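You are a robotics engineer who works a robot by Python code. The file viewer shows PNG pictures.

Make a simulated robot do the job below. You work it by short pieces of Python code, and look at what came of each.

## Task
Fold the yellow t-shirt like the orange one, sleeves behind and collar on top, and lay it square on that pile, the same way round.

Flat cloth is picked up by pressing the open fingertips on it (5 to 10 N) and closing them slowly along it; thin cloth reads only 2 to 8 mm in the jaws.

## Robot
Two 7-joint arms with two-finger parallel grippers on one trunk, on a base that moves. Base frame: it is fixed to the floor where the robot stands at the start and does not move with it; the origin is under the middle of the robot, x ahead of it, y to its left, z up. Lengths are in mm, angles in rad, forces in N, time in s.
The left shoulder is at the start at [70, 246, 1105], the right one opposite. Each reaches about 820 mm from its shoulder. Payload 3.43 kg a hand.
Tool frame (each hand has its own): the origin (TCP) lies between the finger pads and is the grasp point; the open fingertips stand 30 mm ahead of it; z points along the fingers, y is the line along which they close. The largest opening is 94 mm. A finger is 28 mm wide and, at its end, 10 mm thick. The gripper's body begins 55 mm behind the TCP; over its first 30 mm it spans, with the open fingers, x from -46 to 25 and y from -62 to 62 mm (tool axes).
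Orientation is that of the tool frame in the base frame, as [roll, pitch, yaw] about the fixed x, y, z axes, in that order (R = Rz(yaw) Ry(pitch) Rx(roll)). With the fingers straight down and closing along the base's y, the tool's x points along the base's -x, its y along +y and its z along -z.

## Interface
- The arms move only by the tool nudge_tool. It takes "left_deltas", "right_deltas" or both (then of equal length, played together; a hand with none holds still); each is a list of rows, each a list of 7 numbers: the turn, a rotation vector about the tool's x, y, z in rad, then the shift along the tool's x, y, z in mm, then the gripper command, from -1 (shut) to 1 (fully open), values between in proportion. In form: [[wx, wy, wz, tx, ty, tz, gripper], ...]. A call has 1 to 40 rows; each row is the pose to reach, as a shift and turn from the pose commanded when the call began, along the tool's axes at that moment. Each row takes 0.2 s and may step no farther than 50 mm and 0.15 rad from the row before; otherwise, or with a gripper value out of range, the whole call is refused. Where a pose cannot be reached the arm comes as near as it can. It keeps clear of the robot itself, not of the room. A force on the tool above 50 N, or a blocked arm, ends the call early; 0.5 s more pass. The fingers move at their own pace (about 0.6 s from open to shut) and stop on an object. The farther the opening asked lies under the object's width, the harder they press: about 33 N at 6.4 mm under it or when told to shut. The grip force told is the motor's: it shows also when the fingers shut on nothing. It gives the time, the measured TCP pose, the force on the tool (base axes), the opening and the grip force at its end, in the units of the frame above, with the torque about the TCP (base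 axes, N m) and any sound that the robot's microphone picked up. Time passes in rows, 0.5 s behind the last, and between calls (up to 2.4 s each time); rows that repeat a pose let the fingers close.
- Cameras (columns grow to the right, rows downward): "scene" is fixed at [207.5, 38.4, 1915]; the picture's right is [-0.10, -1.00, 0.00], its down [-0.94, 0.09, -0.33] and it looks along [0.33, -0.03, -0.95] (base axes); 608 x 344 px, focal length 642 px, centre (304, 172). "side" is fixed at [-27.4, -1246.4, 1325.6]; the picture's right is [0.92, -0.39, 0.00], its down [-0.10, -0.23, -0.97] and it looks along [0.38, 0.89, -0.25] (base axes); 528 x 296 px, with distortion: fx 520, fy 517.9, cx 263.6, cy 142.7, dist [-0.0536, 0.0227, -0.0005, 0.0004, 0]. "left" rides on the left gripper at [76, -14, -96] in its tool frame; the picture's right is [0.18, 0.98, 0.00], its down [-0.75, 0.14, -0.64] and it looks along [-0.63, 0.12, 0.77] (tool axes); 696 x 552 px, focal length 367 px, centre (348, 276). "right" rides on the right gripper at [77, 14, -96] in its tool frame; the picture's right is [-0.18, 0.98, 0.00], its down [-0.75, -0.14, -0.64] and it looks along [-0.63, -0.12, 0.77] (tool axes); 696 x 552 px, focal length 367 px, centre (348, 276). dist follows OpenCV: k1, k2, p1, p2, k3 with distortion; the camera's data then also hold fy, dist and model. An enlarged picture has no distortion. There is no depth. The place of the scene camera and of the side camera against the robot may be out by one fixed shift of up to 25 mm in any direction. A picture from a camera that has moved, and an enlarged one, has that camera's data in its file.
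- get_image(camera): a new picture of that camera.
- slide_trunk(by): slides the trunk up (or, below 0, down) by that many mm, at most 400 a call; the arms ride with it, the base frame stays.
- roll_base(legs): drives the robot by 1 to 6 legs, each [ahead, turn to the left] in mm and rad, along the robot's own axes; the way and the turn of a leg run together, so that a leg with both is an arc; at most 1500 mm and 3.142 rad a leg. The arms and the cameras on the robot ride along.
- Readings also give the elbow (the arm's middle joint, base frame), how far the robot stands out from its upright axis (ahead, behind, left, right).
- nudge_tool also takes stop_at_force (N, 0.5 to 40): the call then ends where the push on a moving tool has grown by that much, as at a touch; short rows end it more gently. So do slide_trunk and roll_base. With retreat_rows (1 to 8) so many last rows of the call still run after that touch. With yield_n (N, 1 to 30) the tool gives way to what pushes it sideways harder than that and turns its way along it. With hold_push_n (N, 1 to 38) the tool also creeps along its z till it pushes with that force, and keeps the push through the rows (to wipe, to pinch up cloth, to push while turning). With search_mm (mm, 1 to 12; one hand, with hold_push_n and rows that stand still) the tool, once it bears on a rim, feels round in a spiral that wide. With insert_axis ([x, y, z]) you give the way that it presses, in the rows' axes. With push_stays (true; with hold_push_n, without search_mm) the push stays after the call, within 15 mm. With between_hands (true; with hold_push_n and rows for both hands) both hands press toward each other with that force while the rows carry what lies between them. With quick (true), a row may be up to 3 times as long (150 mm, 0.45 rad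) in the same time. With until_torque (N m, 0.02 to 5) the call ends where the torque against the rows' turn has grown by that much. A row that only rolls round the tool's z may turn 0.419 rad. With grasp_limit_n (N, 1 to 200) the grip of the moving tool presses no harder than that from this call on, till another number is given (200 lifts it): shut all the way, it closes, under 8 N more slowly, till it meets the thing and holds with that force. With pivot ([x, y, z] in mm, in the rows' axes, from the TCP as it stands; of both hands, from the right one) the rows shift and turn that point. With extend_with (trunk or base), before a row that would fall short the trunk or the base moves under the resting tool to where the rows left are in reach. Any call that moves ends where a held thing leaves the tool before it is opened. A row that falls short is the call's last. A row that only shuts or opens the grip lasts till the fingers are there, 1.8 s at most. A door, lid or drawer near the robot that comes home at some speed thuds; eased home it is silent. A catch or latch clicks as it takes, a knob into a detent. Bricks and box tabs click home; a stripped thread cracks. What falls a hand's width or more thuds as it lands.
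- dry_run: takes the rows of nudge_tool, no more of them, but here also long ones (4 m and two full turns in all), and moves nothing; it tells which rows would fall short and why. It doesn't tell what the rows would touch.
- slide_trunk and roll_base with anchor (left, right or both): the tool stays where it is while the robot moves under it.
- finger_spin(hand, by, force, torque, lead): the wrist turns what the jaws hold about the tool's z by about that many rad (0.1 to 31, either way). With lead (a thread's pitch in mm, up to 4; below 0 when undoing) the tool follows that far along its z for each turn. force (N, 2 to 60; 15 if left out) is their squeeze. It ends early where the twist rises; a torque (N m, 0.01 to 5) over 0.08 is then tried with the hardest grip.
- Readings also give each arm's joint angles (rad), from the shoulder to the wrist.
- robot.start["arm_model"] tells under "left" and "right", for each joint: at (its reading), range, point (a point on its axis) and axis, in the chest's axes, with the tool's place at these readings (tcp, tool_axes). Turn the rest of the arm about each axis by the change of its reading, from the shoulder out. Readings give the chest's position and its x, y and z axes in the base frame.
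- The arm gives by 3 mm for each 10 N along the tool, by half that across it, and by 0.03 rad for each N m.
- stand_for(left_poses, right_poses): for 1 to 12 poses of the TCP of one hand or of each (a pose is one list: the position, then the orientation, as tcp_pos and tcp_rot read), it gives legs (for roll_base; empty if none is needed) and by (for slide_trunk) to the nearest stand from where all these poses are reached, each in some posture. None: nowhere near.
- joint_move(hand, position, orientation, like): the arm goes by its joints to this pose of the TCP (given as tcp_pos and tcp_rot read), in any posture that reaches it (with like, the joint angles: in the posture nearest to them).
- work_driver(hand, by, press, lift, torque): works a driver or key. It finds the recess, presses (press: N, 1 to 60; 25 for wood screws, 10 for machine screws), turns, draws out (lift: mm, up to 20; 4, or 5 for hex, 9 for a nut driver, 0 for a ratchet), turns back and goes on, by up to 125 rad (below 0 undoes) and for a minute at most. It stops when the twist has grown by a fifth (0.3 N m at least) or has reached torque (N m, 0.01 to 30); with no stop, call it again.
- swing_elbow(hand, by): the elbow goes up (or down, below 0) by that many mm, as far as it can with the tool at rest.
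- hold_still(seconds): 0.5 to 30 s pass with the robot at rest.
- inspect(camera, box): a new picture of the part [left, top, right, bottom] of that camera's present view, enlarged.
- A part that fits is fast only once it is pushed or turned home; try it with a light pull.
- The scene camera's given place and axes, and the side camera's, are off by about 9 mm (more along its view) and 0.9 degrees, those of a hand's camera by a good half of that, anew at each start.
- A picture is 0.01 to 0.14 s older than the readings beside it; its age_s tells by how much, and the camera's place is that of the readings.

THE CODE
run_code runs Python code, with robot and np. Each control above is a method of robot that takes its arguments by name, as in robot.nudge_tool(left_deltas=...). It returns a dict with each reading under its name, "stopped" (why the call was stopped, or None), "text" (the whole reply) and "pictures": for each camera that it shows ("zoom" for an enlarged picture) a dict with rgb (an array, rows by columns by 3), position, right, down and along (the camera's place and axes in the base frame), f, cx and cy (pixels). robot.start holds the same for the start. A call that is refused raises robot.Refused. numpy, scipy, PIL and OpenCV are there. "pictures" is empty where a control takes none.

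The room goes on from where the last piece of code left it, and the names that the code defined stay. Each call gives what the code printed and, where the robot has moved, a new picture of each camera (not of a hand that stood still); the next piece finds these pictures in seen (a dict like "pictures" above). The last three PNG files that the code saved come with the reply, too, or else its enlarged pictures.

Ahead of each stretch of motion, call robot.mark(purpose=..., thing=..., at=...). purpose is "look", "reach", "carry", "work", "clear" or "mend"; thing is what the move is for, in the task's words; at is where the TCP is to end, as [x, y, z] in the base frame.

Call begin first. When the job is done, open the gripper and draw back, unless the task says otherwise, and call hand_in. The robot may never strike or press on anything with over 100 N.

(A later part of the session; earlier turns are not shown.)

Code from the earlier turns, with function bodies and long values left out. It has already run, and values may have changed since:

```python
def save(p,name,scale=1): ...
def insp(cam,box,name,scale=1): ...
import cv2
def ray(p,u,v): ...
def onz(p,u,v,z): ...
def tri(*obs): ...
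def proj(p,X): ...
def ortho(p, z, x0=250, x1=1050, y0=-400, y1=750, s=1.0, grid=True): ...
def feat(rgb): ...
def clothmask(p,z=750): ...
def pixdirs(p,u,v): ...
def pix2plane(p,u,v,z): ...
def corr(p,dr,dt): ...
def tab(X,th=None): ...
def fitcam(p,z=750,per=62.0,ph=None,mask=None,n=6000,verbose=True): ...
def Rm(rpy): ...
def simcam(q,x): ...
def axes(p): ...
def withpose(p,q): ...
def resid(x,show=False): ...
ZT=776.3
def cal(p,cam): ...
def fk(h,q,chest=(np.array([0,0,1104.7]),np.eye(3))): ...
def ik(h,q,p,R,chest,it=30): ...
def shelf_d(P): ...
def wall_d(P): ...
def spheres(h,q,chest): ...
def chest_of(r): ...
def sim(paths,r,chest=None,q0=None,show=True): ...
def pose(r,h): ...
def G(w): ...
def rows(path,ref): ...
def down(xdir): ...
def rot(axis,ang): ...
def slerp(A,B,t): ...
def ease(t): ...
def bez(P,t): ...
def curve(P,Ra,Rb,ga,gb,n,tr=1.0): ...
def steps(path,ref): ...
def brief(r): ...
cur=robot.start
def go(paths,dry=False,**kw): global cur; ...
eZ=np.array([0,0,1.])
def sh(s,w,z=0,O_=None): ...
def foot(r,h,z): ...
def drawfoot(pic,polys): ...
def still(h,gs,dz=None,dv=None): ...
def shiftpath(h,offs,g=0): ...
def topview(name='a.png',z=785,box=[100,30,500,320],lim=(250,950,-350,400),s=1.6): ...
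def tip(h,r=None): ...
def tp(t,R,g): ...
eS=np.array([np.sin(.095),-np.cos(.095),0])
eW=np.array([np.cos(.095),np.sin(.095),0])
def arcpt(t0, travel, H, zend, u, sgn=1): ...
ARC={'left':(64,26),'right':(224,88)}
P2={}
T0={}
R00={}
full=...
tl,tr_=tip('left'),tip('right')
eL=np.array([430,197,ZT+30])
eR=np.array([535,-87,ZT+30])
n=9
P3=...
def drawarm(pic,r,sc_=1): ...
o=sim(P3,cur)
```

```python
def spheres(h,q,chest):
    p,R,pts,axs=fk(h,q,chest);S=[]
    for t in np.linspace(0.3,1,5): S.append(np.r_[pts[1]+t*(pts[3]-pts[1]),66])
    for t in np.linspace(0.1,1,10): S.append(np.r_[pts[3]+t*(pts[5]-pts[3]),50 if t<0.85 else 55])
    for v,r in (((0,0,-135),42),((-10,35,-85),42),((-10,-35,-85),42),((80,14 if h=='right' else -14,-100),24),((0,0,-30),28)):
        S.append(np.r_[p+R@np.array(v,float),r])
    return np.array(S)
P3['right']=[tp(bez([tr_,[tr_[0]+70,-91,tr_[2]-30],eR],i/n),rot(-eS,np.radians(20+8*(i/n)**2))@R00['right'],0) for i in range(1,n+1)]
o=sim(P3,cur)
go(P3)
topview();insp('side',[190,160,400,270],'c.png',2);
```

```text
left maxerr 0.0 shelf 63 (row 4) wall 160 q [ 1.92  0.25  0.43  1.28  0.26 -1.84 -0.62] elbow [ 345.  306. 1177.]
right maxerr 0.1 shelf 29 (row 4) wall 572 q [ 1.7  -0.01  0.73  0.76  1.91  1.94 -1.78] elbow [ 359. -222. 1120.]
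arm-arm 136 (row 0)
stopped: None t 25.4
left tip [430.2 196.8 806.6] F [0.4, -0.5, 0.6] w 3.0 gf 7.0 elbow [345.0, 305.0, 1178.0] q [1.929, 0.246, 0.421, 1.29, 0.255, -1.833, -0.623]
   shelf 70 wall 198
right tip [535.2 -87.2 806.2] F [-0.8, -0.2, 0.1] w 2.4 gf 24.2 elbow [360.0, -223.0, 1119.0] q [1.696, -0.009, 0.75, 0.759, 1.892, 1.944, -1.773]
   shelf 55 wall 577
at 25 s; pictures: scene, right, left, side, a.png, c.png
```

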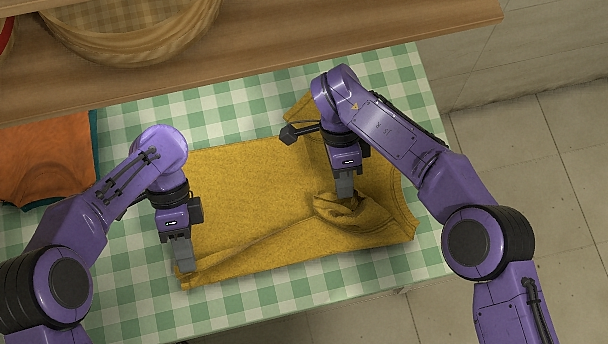

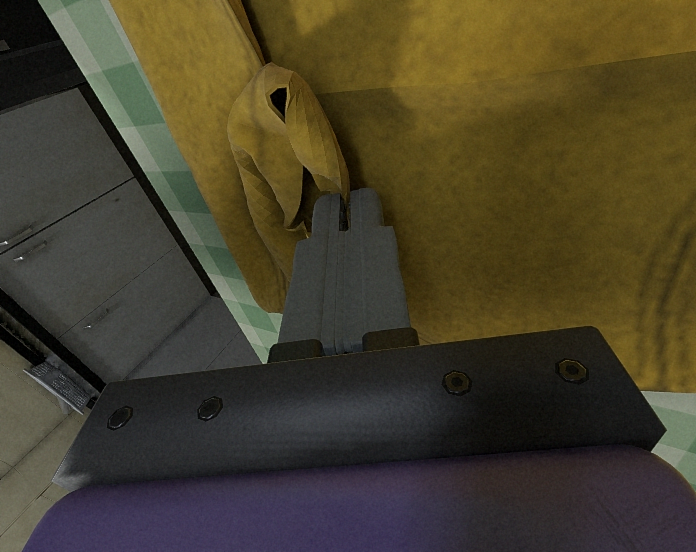

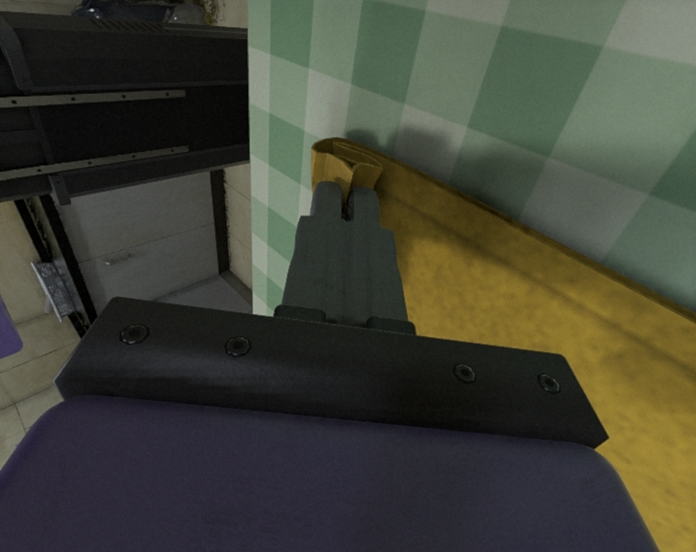

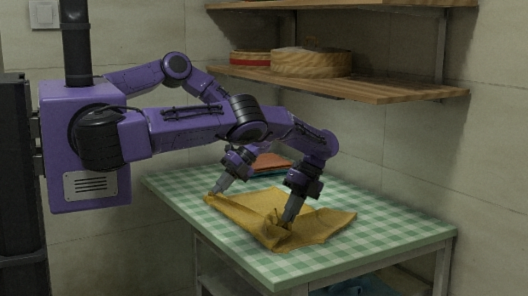

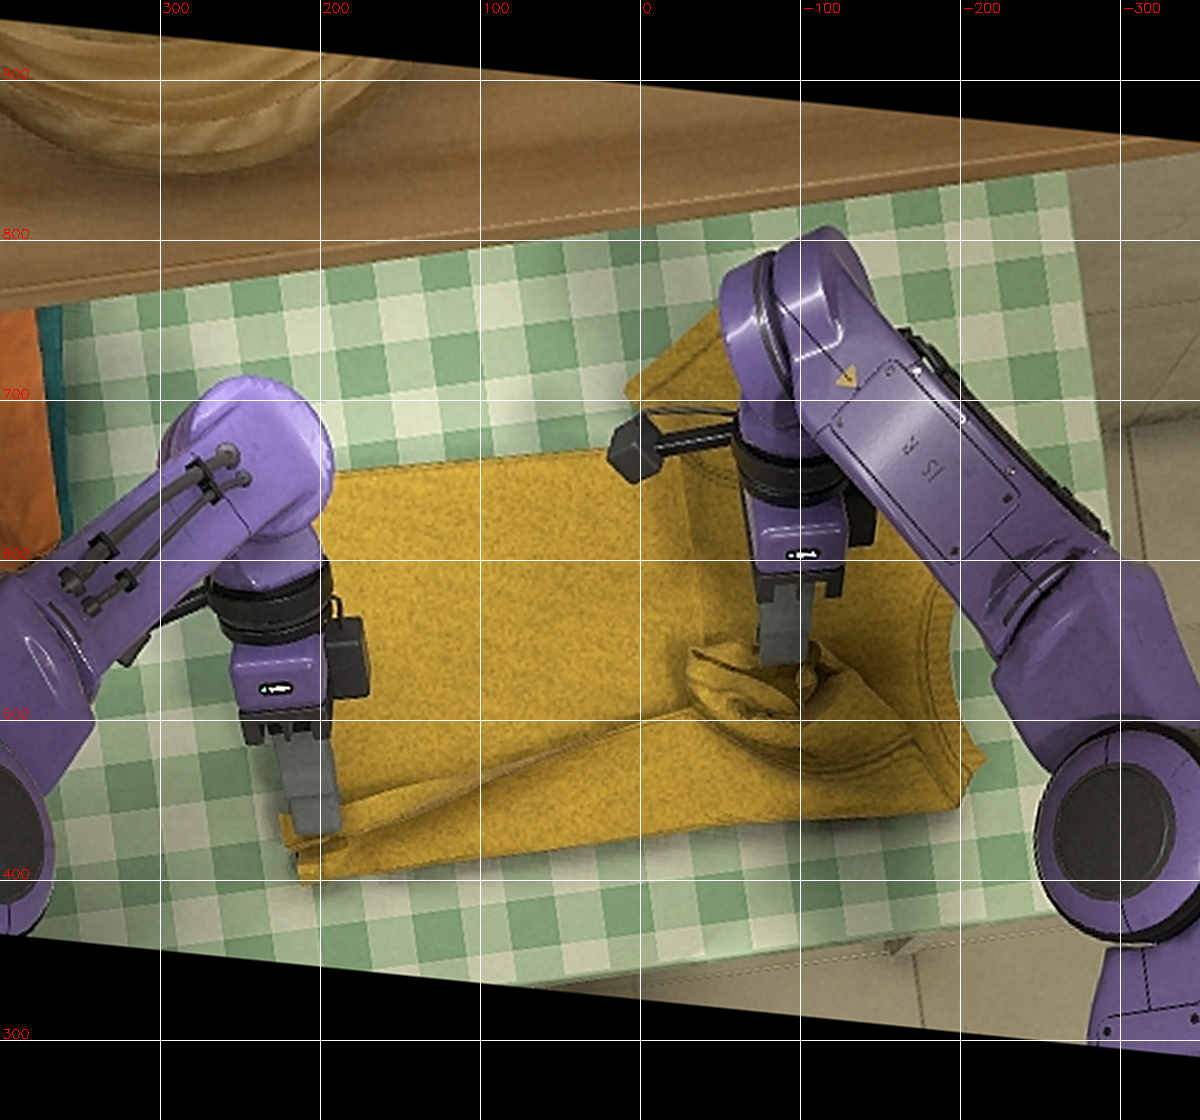

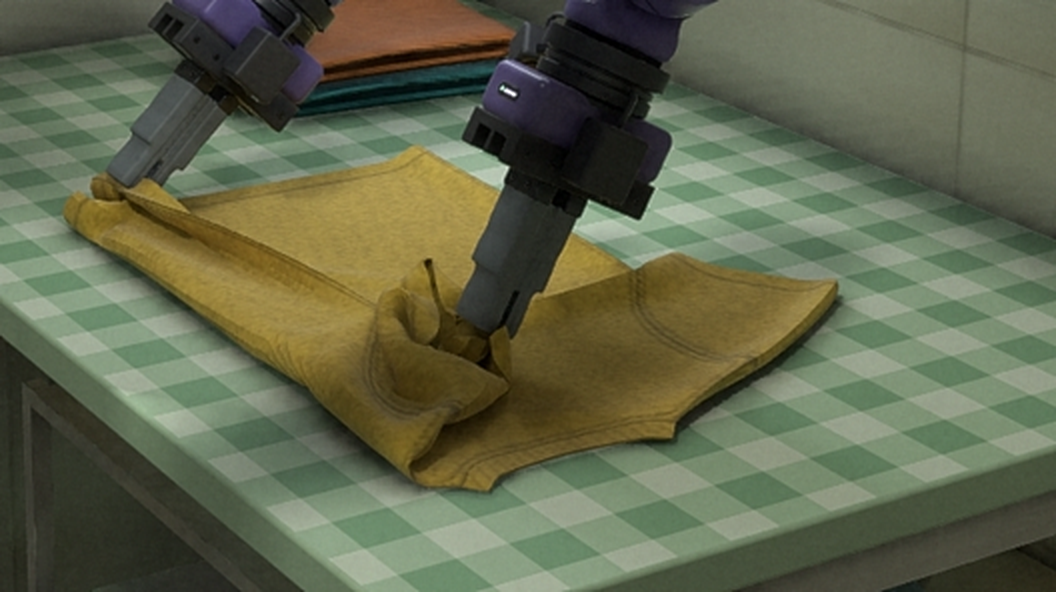

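```python
tl,tr_=tip('left'),tip('right')
offL=[(4,2,8),(9,5,16),(18,9,20),(30,14,22),(44,21,24),(58,30,26)]
offR=[(4,1,8),(9,3,16),(18,6,20),(30,11,22),(44,18,24),(58,27,26)]
aL=[45,45,42,37,31,25];aR=[28,27,23,17,11,5]
P4={'left':[tp(tl+eW*a+eZ*b,rot(-eS,np.radians(al))@R00['left'],g) for (a,b,g),al in zip(offL,aL)],
    'right':[tp(tr_+eW*a+eZ*b,rot(-eS,np.radians(al))@R00['right'],g) for (a,b,g),al in zip(offR,aR)]}
o=go(P4,dry=True)
if min(l[2] for h in o for l in o[h])>15:
    robot.mark(purpose='clear',thing='yellow t-shirt (near flap)',at=list(map(float,P4['right'][-1][0])))
    go(P4)
    topview();insp('side',[190,160,400,270],'c.png',2);
```

```text
[(np.float64(15.4), 0.105), (np.float64(14.4), 0.105)]
left maxerr 0.1 shelf 19 (row 5) wall 187 q [ 2.12  0.27  0.41  1.4   0.02 -1.53 -0.71] elbow [ 325.  313. 1227.]
right maxerr 0.0 shelf 15 (row 5) wall 577 q [ 1.86  0.12  0.83  1.05  1.85  1.47 -1.41] elbow [ 353. -260. 1168.]
arm-arm 139 (row 1)
every row is in reach
at 25 s; pictures: scene, side
```

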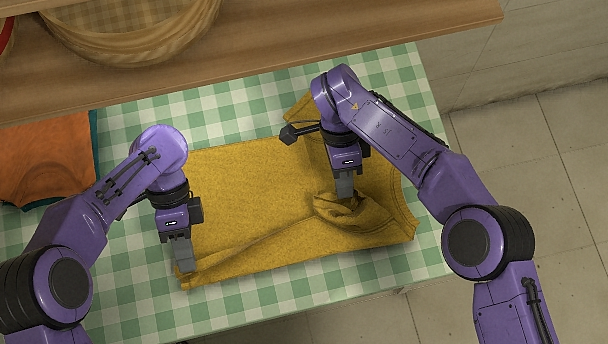

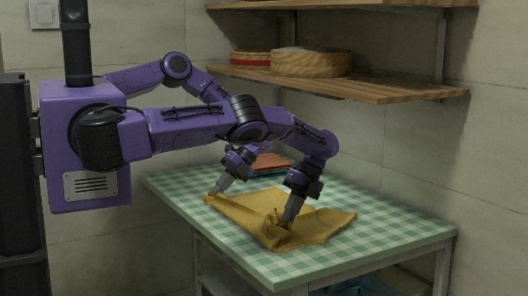

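```python
offL=[(4,2,8),(9,4,16),(18,7,20),(30,10,22),(44,13,24),(58,16,26)]
offR=[(4,1,8),(9,2,16),(18,4,20),(30,7,22),(44,11,24),(58,15,26)]
P4={'left':[tp(tl+eW*a+eZ*b,rot(-eS,np.radians(al))@R00['left'],g) for (a,b,g),al in zip(offL,aL)],
    'right':[tp(tr_+eW*a+eZ*b,rot(-eS,np.radians(al))@R00['right'],g) for (a,b,g),al in zip(offR,aR)]}
o=sim(P4,cur)
robot.mark(purpose='clear',thing='yellow t-shirt (near flap)',at=list(map(float,P4['right'][-1][0])))
go(P4)
topview();insp('side',[190,160,400,270],'c.png',2);
```

```text
left maxerr 0.1 shelf 31 (row 5) wall 189 q [ 2.09  0.27  0.41  1.38  0.01 -1.5  -0.73] elbow [ 329.  311. 1220.]
right maxerr 0.0 shelf 26 (row 5) wall 577 q [ 1.84  0.12  0.83  1.04  1.85  1.45 -1.41] elbow [ 355. -259. 1162.]
arm-arm 139 (row 1)
stopped: None t 27.4
left tip [489.1 202.3 821.9] F [0.3, -0.1, 0.4] w 27.0 gf 0.0 elbow [330.0, 310.0, 1218.0] q [2.079, 0.264, 0.41, 1.374, 0.019, -1.508, -0.73]
   shelf 32 wall 190
right tip [593.6 -80.8 820.6] F [-0.2, -0.4, 0.4] w 24.3 gf 0.0 elbow [355.0, -255.0, 1163.0] q [1.847, 0.103, 0.805, 1.037, 1.878, 1.44, -1.415]
   shelf 25 wall 576
at 27 s; pictures: scene, right, left, side, a.png, c.png
```

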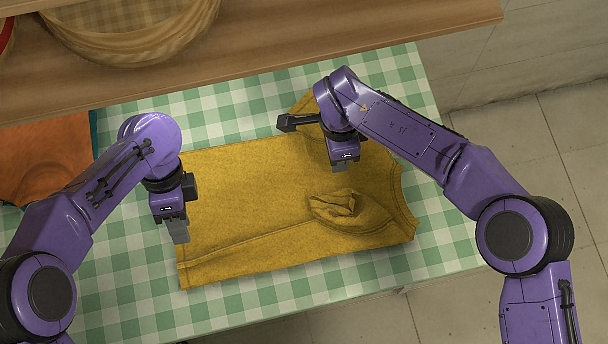

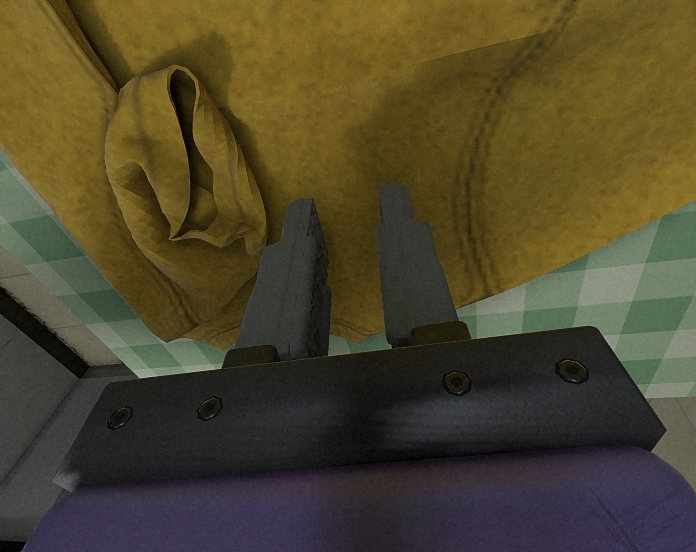

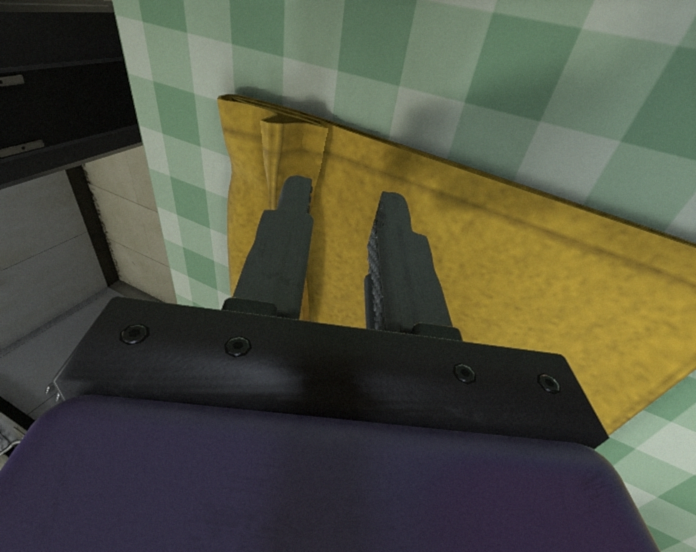

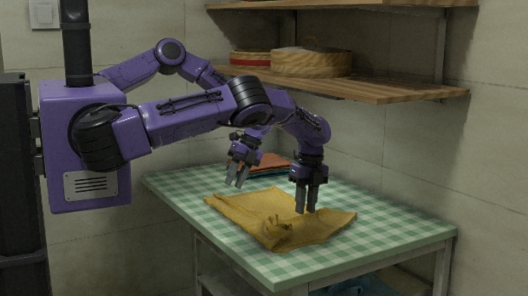

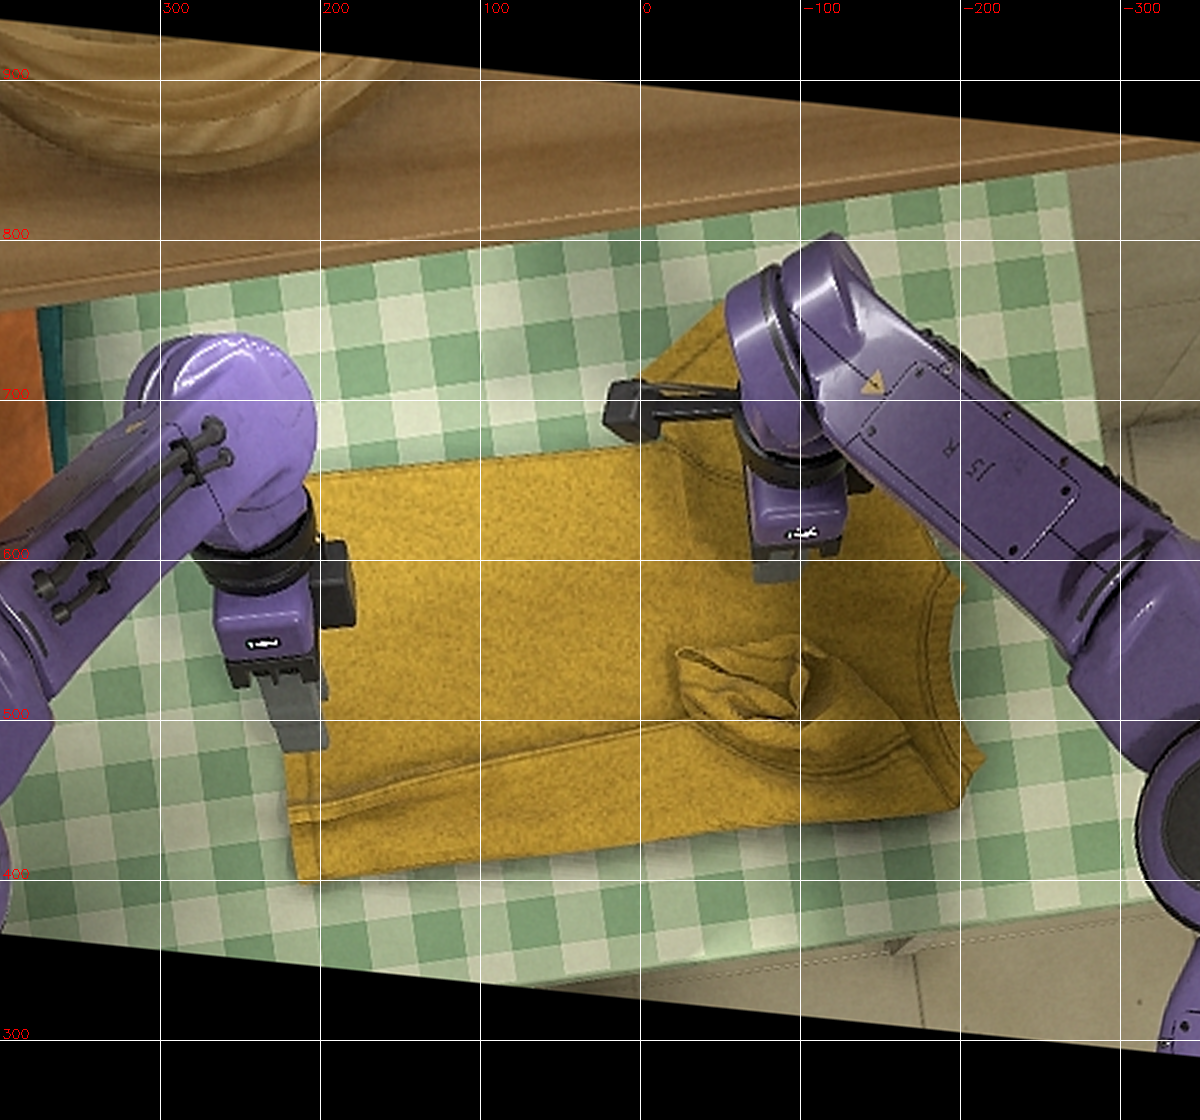

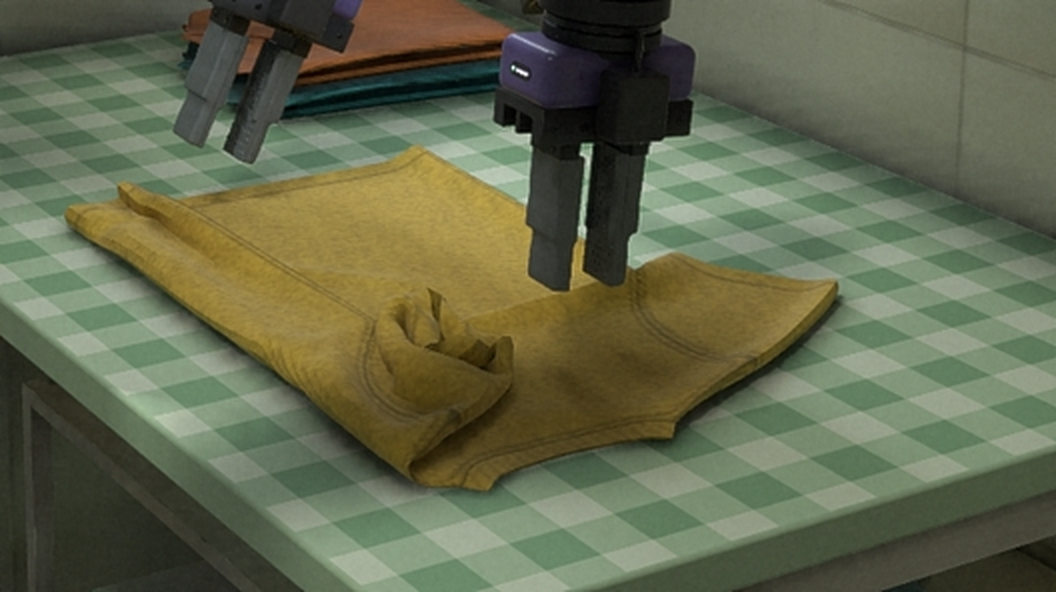

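```python
q1=cal(insp('right',[70,30,330,330],'a.png',1.5),'right')
q2=cal(insp('side',[240,205,320,255],'b.png',2),'side')
q3=cal(insp('scene',[290,170,420,260],'c.png',2),'scene')
```

```text
at 27 s; pictures: a.png, b.png, c.png
```

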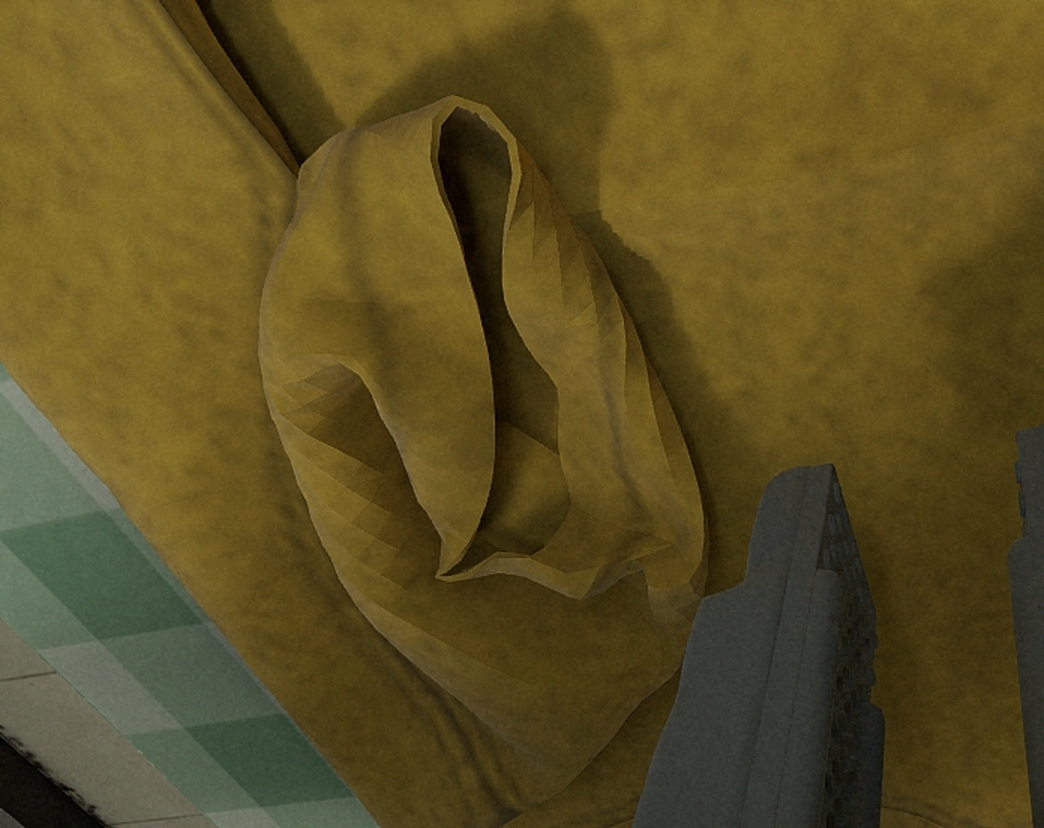

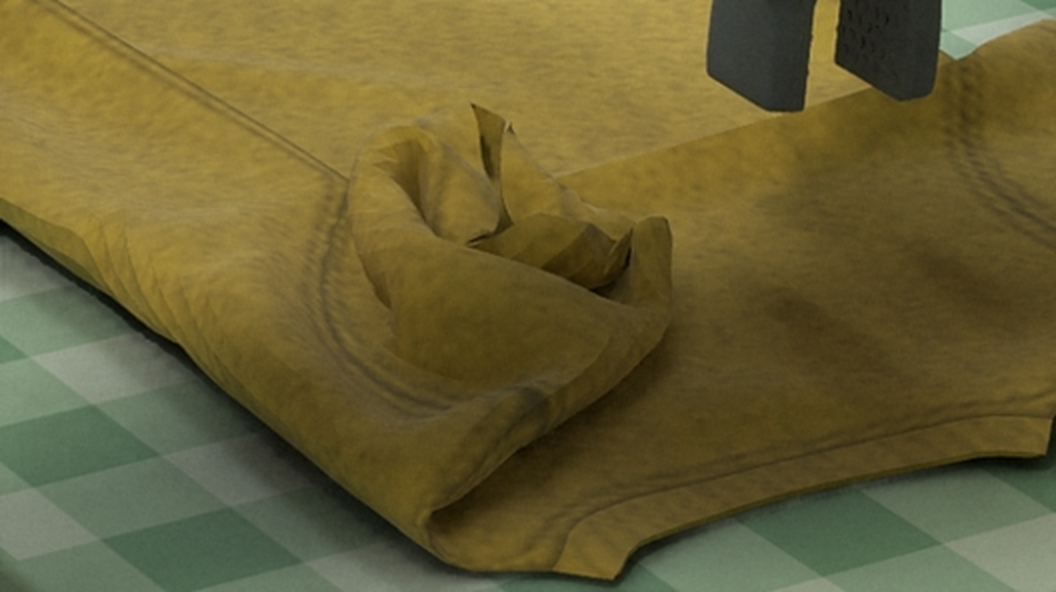

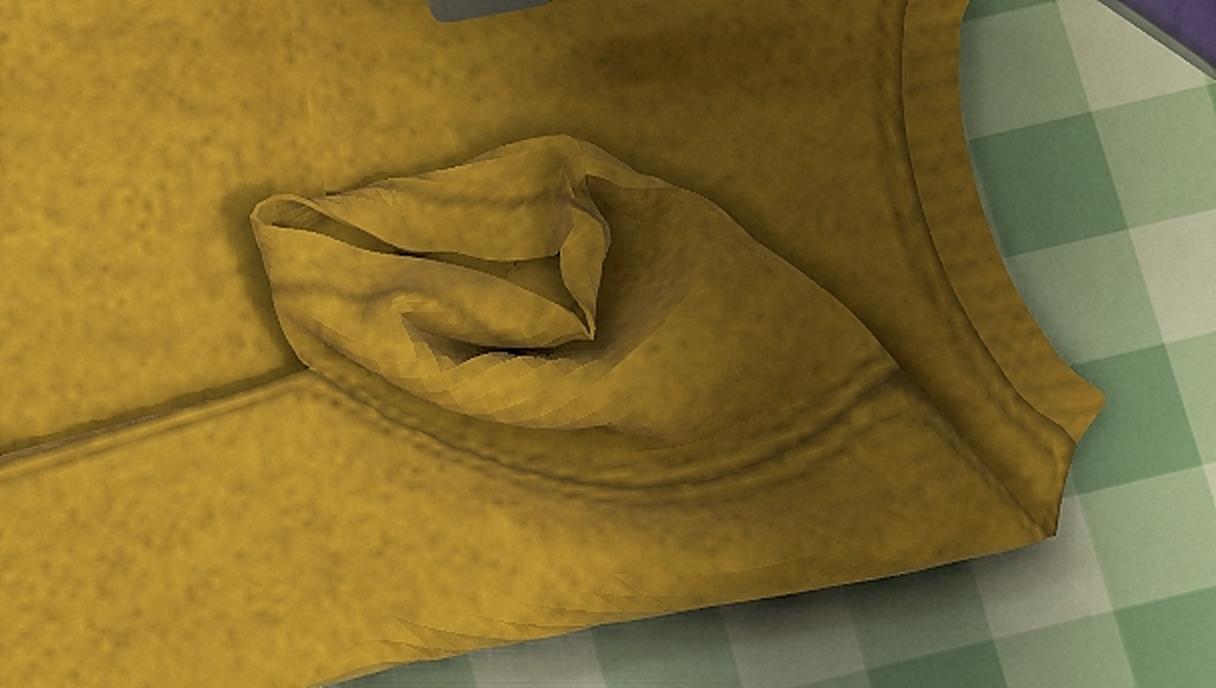

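```python
def T3(a,b,c): return tri((q1,a[0]/1.5,a[1]/1.5),(q2,b[0]/2,b[1]/2),(q3,c[0]/2,c[1]/2))
print('outer corner',T3((438,577),(470,243),(592,338)))
print('inner corner',T3((455,98),(471,104),(252,212)))
print('cuff kink',T3((581,598),(588,224),(608,240)))
print('far fold',T3((700,545),(665,218),(563,136)))
print('armpit',T3((300,168),(347,180),(308,368)))
print('shoulder',tri((q2,548/2,400/2),(q3,897/2,368/2)))
print('fold end',tri((q2,428/2,517/2),(q3,1056/2,535/2)))
print('neck',tri((q2,614/2,580/2),(q3,1105/2,398/2)))
print('roll crest',tri((q1,358/1.5,372/1.5),(q3,403/2,314/2)))
print('cuff mid upper',tri((q1,490/1.5,360/1.5),(q3,450/2,266/2)))
```

```text
outer corner (array([498.8, -97.3, 803.1]), [0.9, 1.2, 0.9])
inner corner (array([535.3, -22.2, 803.5]), [1.3, 1.1, 1.7])
cuff kink (array([ 523.7, -103.3,  804.2]), [0.5, 2.4, 2.4])
far fold (array([548.4, -95.8, 800.1]), [1.1, 0.6, 0.5])
armpit (array([500.1, -31. , 792.4]), [0.9, 1.1, 0.8])
shoulder (array([ 486.1, -166.9,  795.9]), [0.2, 0.2])
fold end (array([ 444.1, -198.4,  790.6]), [0.1, 0.1])
neck (array([ 477.8, -217.4,  778.8]), [0.3, 0.3])
roll crest (array([507.1, -54.4, 810.1]), [1.5, 1.5])
cuff mid upper (array([520.3, -63.9, 795.4]), [2.5, 2.5])
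at 27 s; pictures: none, as the robot has not moved
```

```python
q4=cal(insp('left',[190,70,370,230],'a.png',1.5),'left')
q5=cal(insp('side',[195,180,255,215],'b.png',2),'side')
q6=cal(insp('scene',[165,235,265,300],'c.png',2),'scene')
```

```text
at 27 s; pictures: a.png, b.png, c.png
```

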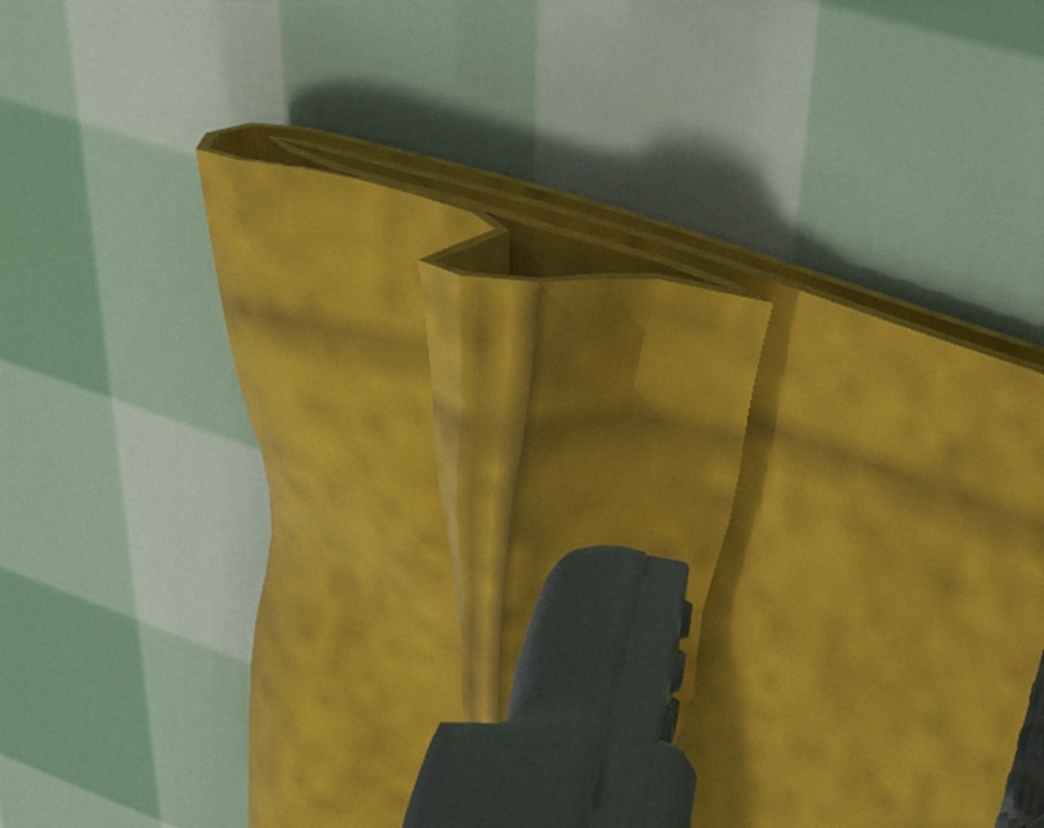

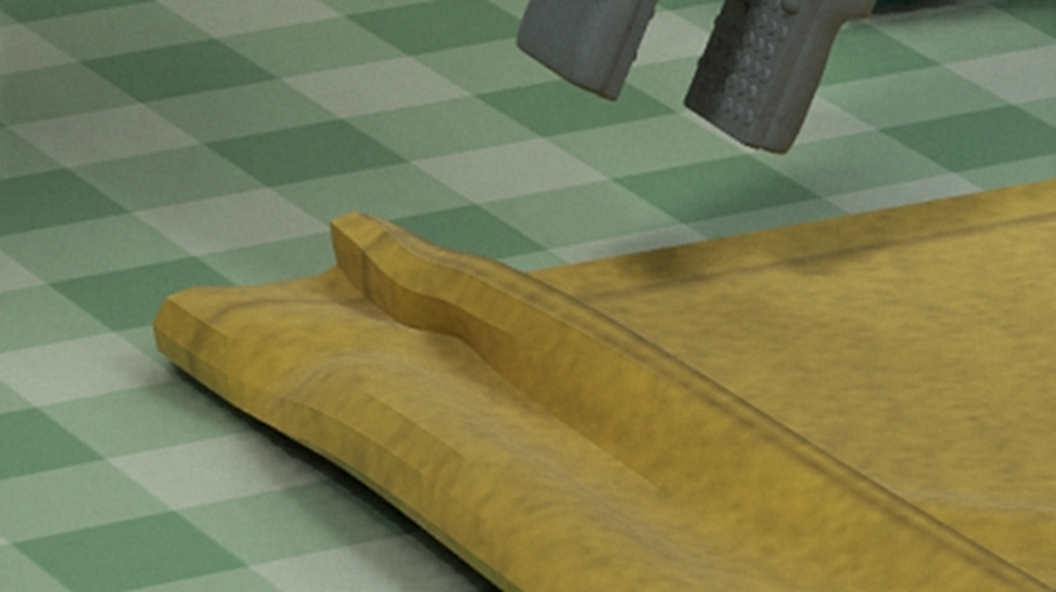

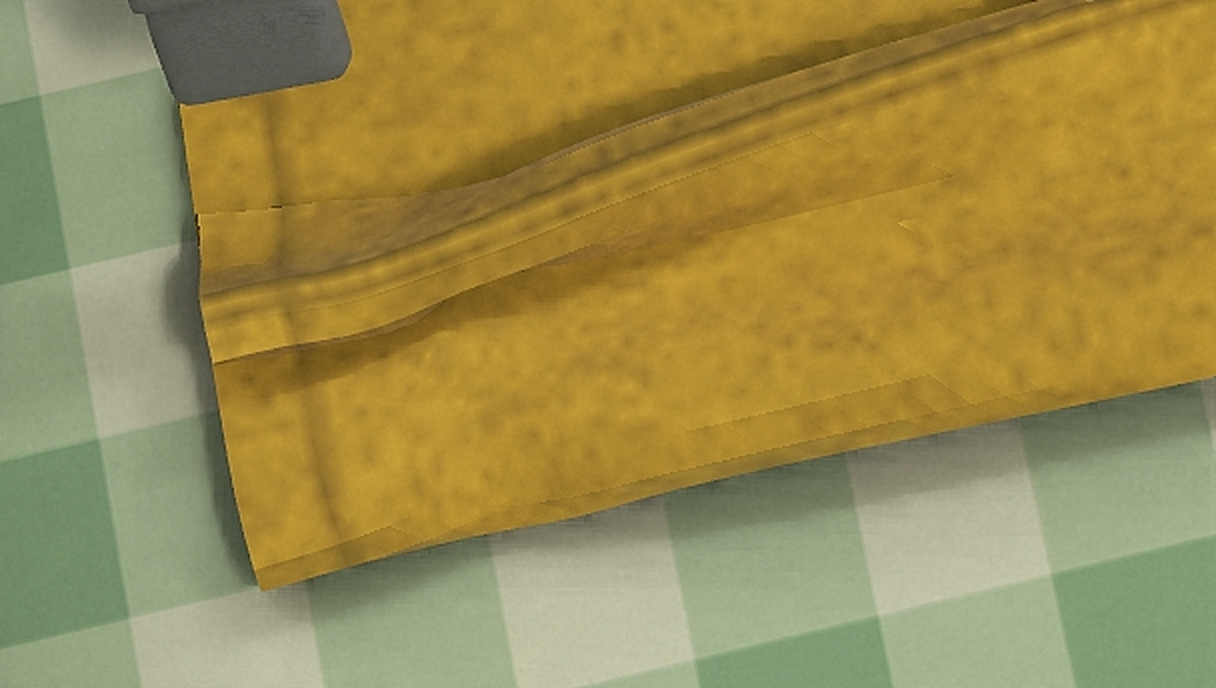

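```python
print('ridge',tri((q4,423/1.5,262/1.5),(q5,331/2,222/2),(q6,213/2,363/2)))
print('fold top',tri((q4,198/1.5,150/1.5),(q5,168/2,296/2),(q6,259/2,585/2)))
print('valley',tri((q4,505/1.5,228/1.5),(q5,338/2,268/2)))
print('edge',tri((q4,771/1.5,302/1.5),(q6,198/2,213/2)))
tl,tr_=tip('left'),tip('right');Rl=pose(cur,'left')[1];Rr=pose(cur,'right')[1]
RLm=rot(-eS,np.radians(15))@R00['left']
RRm=down([np.cos(0.05),np.sin(0.05)])
def tcurve(P,Ra,Rb,ga,gb,n,tr=1.0):
    return [tp(p,R,g) for p,R,g in curve(P,Ra,Rb,ga,gb,n,tr)]
P5={'left':tcurve([tl,[440,200,830],[405,196,830],[408,196,803]],Rl,RLm,27,0,13),
    'right':tcurve([tr_,[550,-90,832],[509,-96,832],[509,-96,820]],Rr,RRm,24,22,13)}
o=go(P5,dry=True)
```

```text
ridge (array([431.9, 215.4, 801.3]), [0.8, 0.8, 0.9])
fold top (array([398.2, 211.1, 792.1]), [0.4, 1.1, 1.5])
valley (array([433.2, 216.2, 791.3]), [0.4, 0.4])
edge (array([459.9, 219.8, 789.7]), [0.0, 0.0])
[(np.float64(10.9), 0.017), (np.float64(10.9), 0.154)]
left maxerr 0.2 shelf 33 (row 0) wall 166 q [ 2.33  0.31  0.32  1.92 -0.3  -0.96 -0.71] elbow [ 292.  325. 1275.]
right maxerr 0.2 shelf 27 (row 0) wall 578 q [2.13 0.24 0.67 1.65 1.93 1.04 0.58] elbow [ 325. -297. 1236.]
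arm-arm 144 (row 0)
every row is in reach
at 27 s; pictures: scene, side
```

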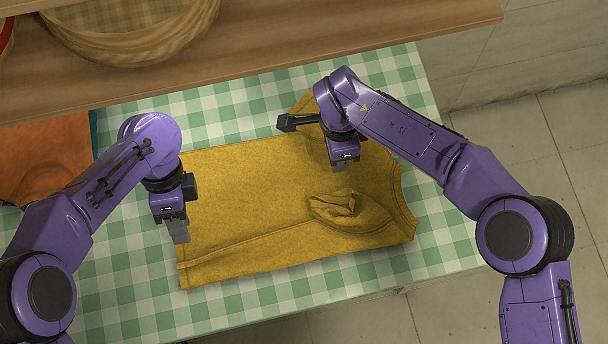

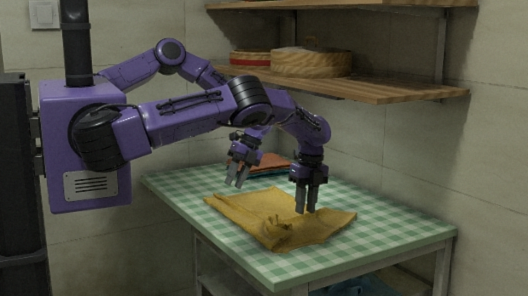

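```python
RLm=R00['left']
P5={'left':tcurve([tl,[440,200,830],[410,198,830],[413,198,799]],Rl,RLm,27,0,14),
    'right':tcurve([tr_,[550,-90,832],[509,-96,832],[509,-96,818]],Rr,RRm,24,22,14)}
print([steps(P5[h],pose(cur,h)) for h in P5])
robot.mark(purpose='mend',thing='yellow t-shirt (bunched near sleeve and side seam)',at=[509,-96,826])
go(P5)
q1=cal(insp('right',[200,60,500,340],'a.png',1.5),'right')
im=drawfoot(q1,foot(cur,'right',797));save(im,'a.png',1.5)
insp('side',[240,205,320,255],'b.png',2);
```

```text
[(np.float64(10.3), 0.039), (np.float64(10.1), 0.143)]
stopped: None t 30.9
left tip [412.6 198.5 798.6] F [-0.7, -0.1, 0.9] w 0.0 gf 25.7 elbow [273.0, 298.0, 1307.0] q [2.456, 0.202, 0.239, 2.129, -0.6, -0.543, -0.607]
   shelf 151 wall 195
right tip [508.4 -96.  818.1] F [0.0, 0.0, -0.1] w 21.3 gf 0.0 elbow [325.0, -297.0, 1236.0] q [2.128, 0.239, 0.663, 1.655, 1.932, 1.028, 0.593]
   shelf 92 wall 605
at 31 s; pictures: scene, right, left, side, a.png, b.png
```

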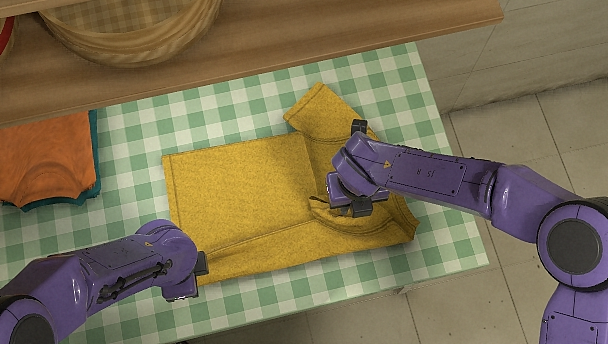

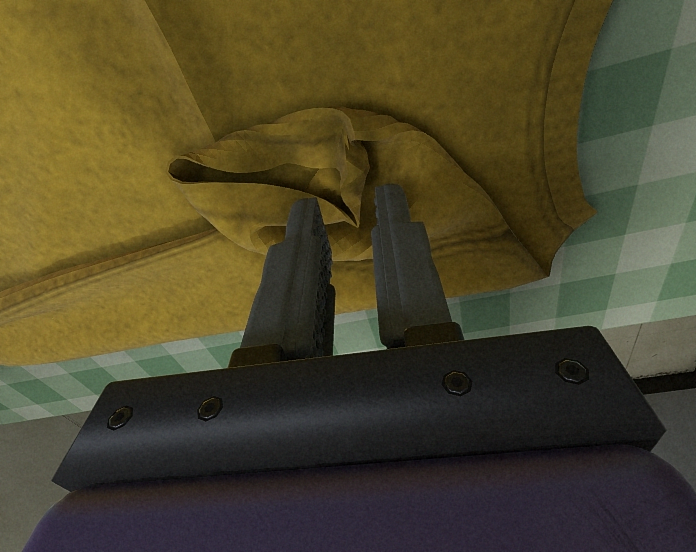

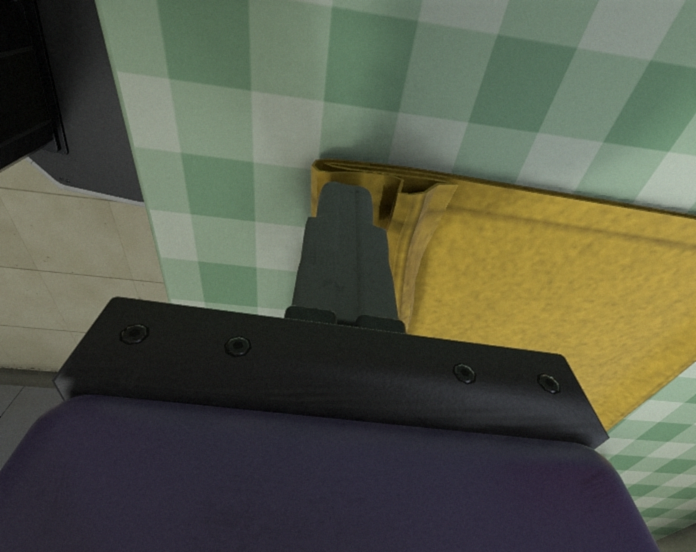

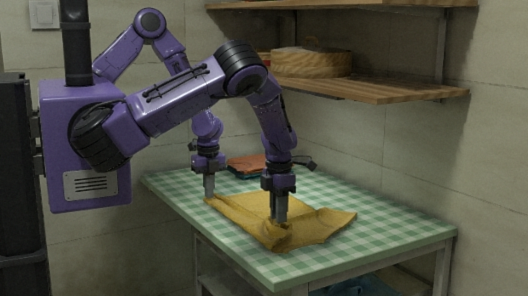

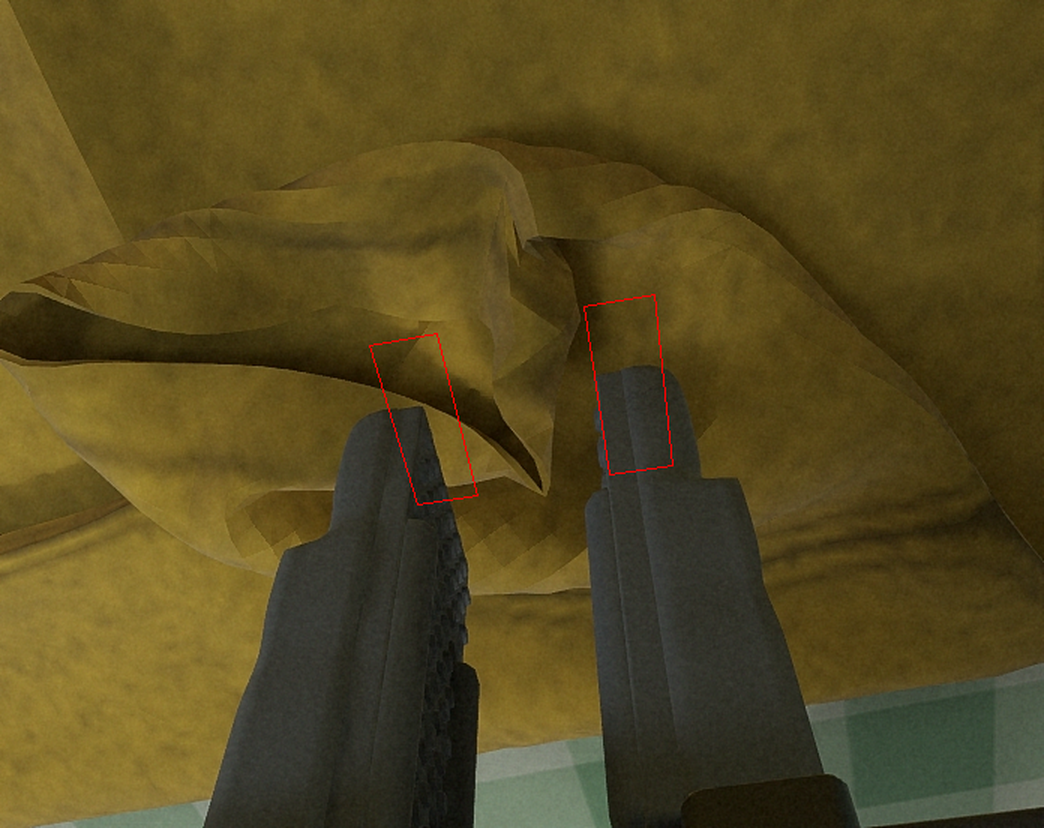

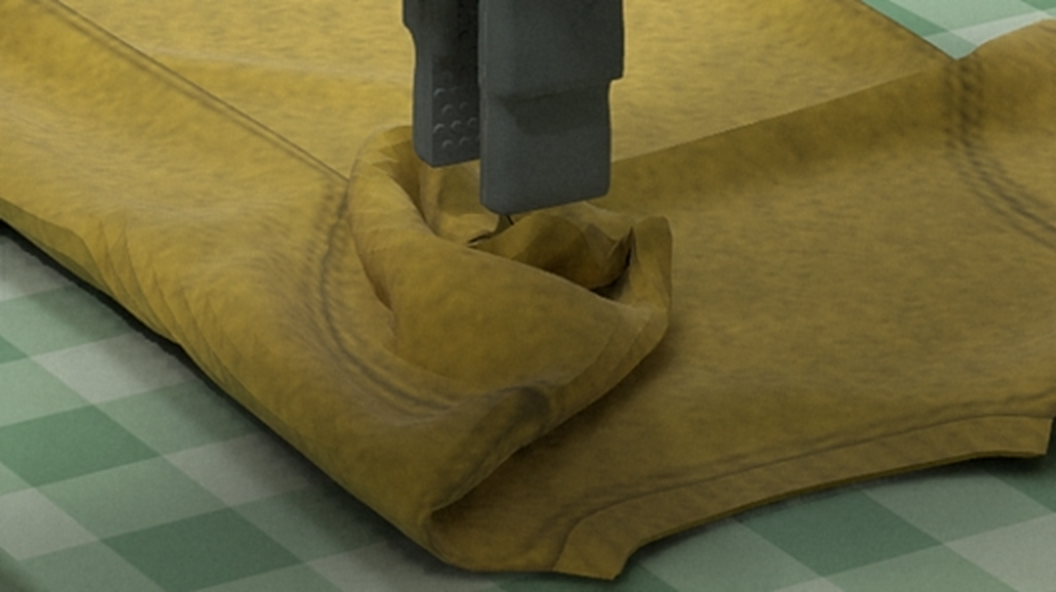

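```python
tl,tr_=tip('left'),tip('right');Rl=pose(cur,'left')[1];Rr=pose(cur,'right')[1]
pr=[(509,-96,810,22),(510,-96,802,22),(510.5,-96,796,22),(510.5,-96,794.5,22),(510.5,-97.5,794.5,17),(510.5,-99,794.5,12),(510.5,-100.5,794.5,7),(510.5,-101.5,794.5,0),(510.5,-101.5,794.5,0),(510.5,-101.5,794.5,0)]
pl=[(415,198.7,795),(421,199,793.5),(429,200,793),(437,200.7,793),(445,201.5,793),(453,202,793),(461,203,793),(469,203.7,793.5),(477,204.5,796),(486,205,803)]
P6={'left':[tp(np.array(p,float),RLm,0) for p in pl],'right':[tp(np.array(p[:3],float),RRm,p[3]) for p in pr]}
go(P6)
insp('right',[200,60,500,340],'a.png',1.2);insp('left',[150,80,450,300],'b.png',1.2);insp('side',[195,175,325,255],'c.png',2);
```

```text
stopped: None t 33.5
left tip [485.6 204.9 802.8] F [-0.4, -0.2, 0.5] w 0.0 gf 25.8 elbow [295.0, 313.0, 1277.0] q [2.325, 0.262, 0.295, 1.845, -0.501, -0.749, -0.696]
   shelf 88 wall 183
right tip [ 510.7 -101.6  794.7] F [0.6, 0.4, 0.0] w 2.1 gf 33.2 elbow [332.0, -295.0, 1222.0] q [2.073, 0.23, 0.648, 1.625, 1.915, 1.004, 0.6]
   shelf 104 wall 610
at 33 s; pictures: scene, right, left, side, a.png, b.png, c.png
```

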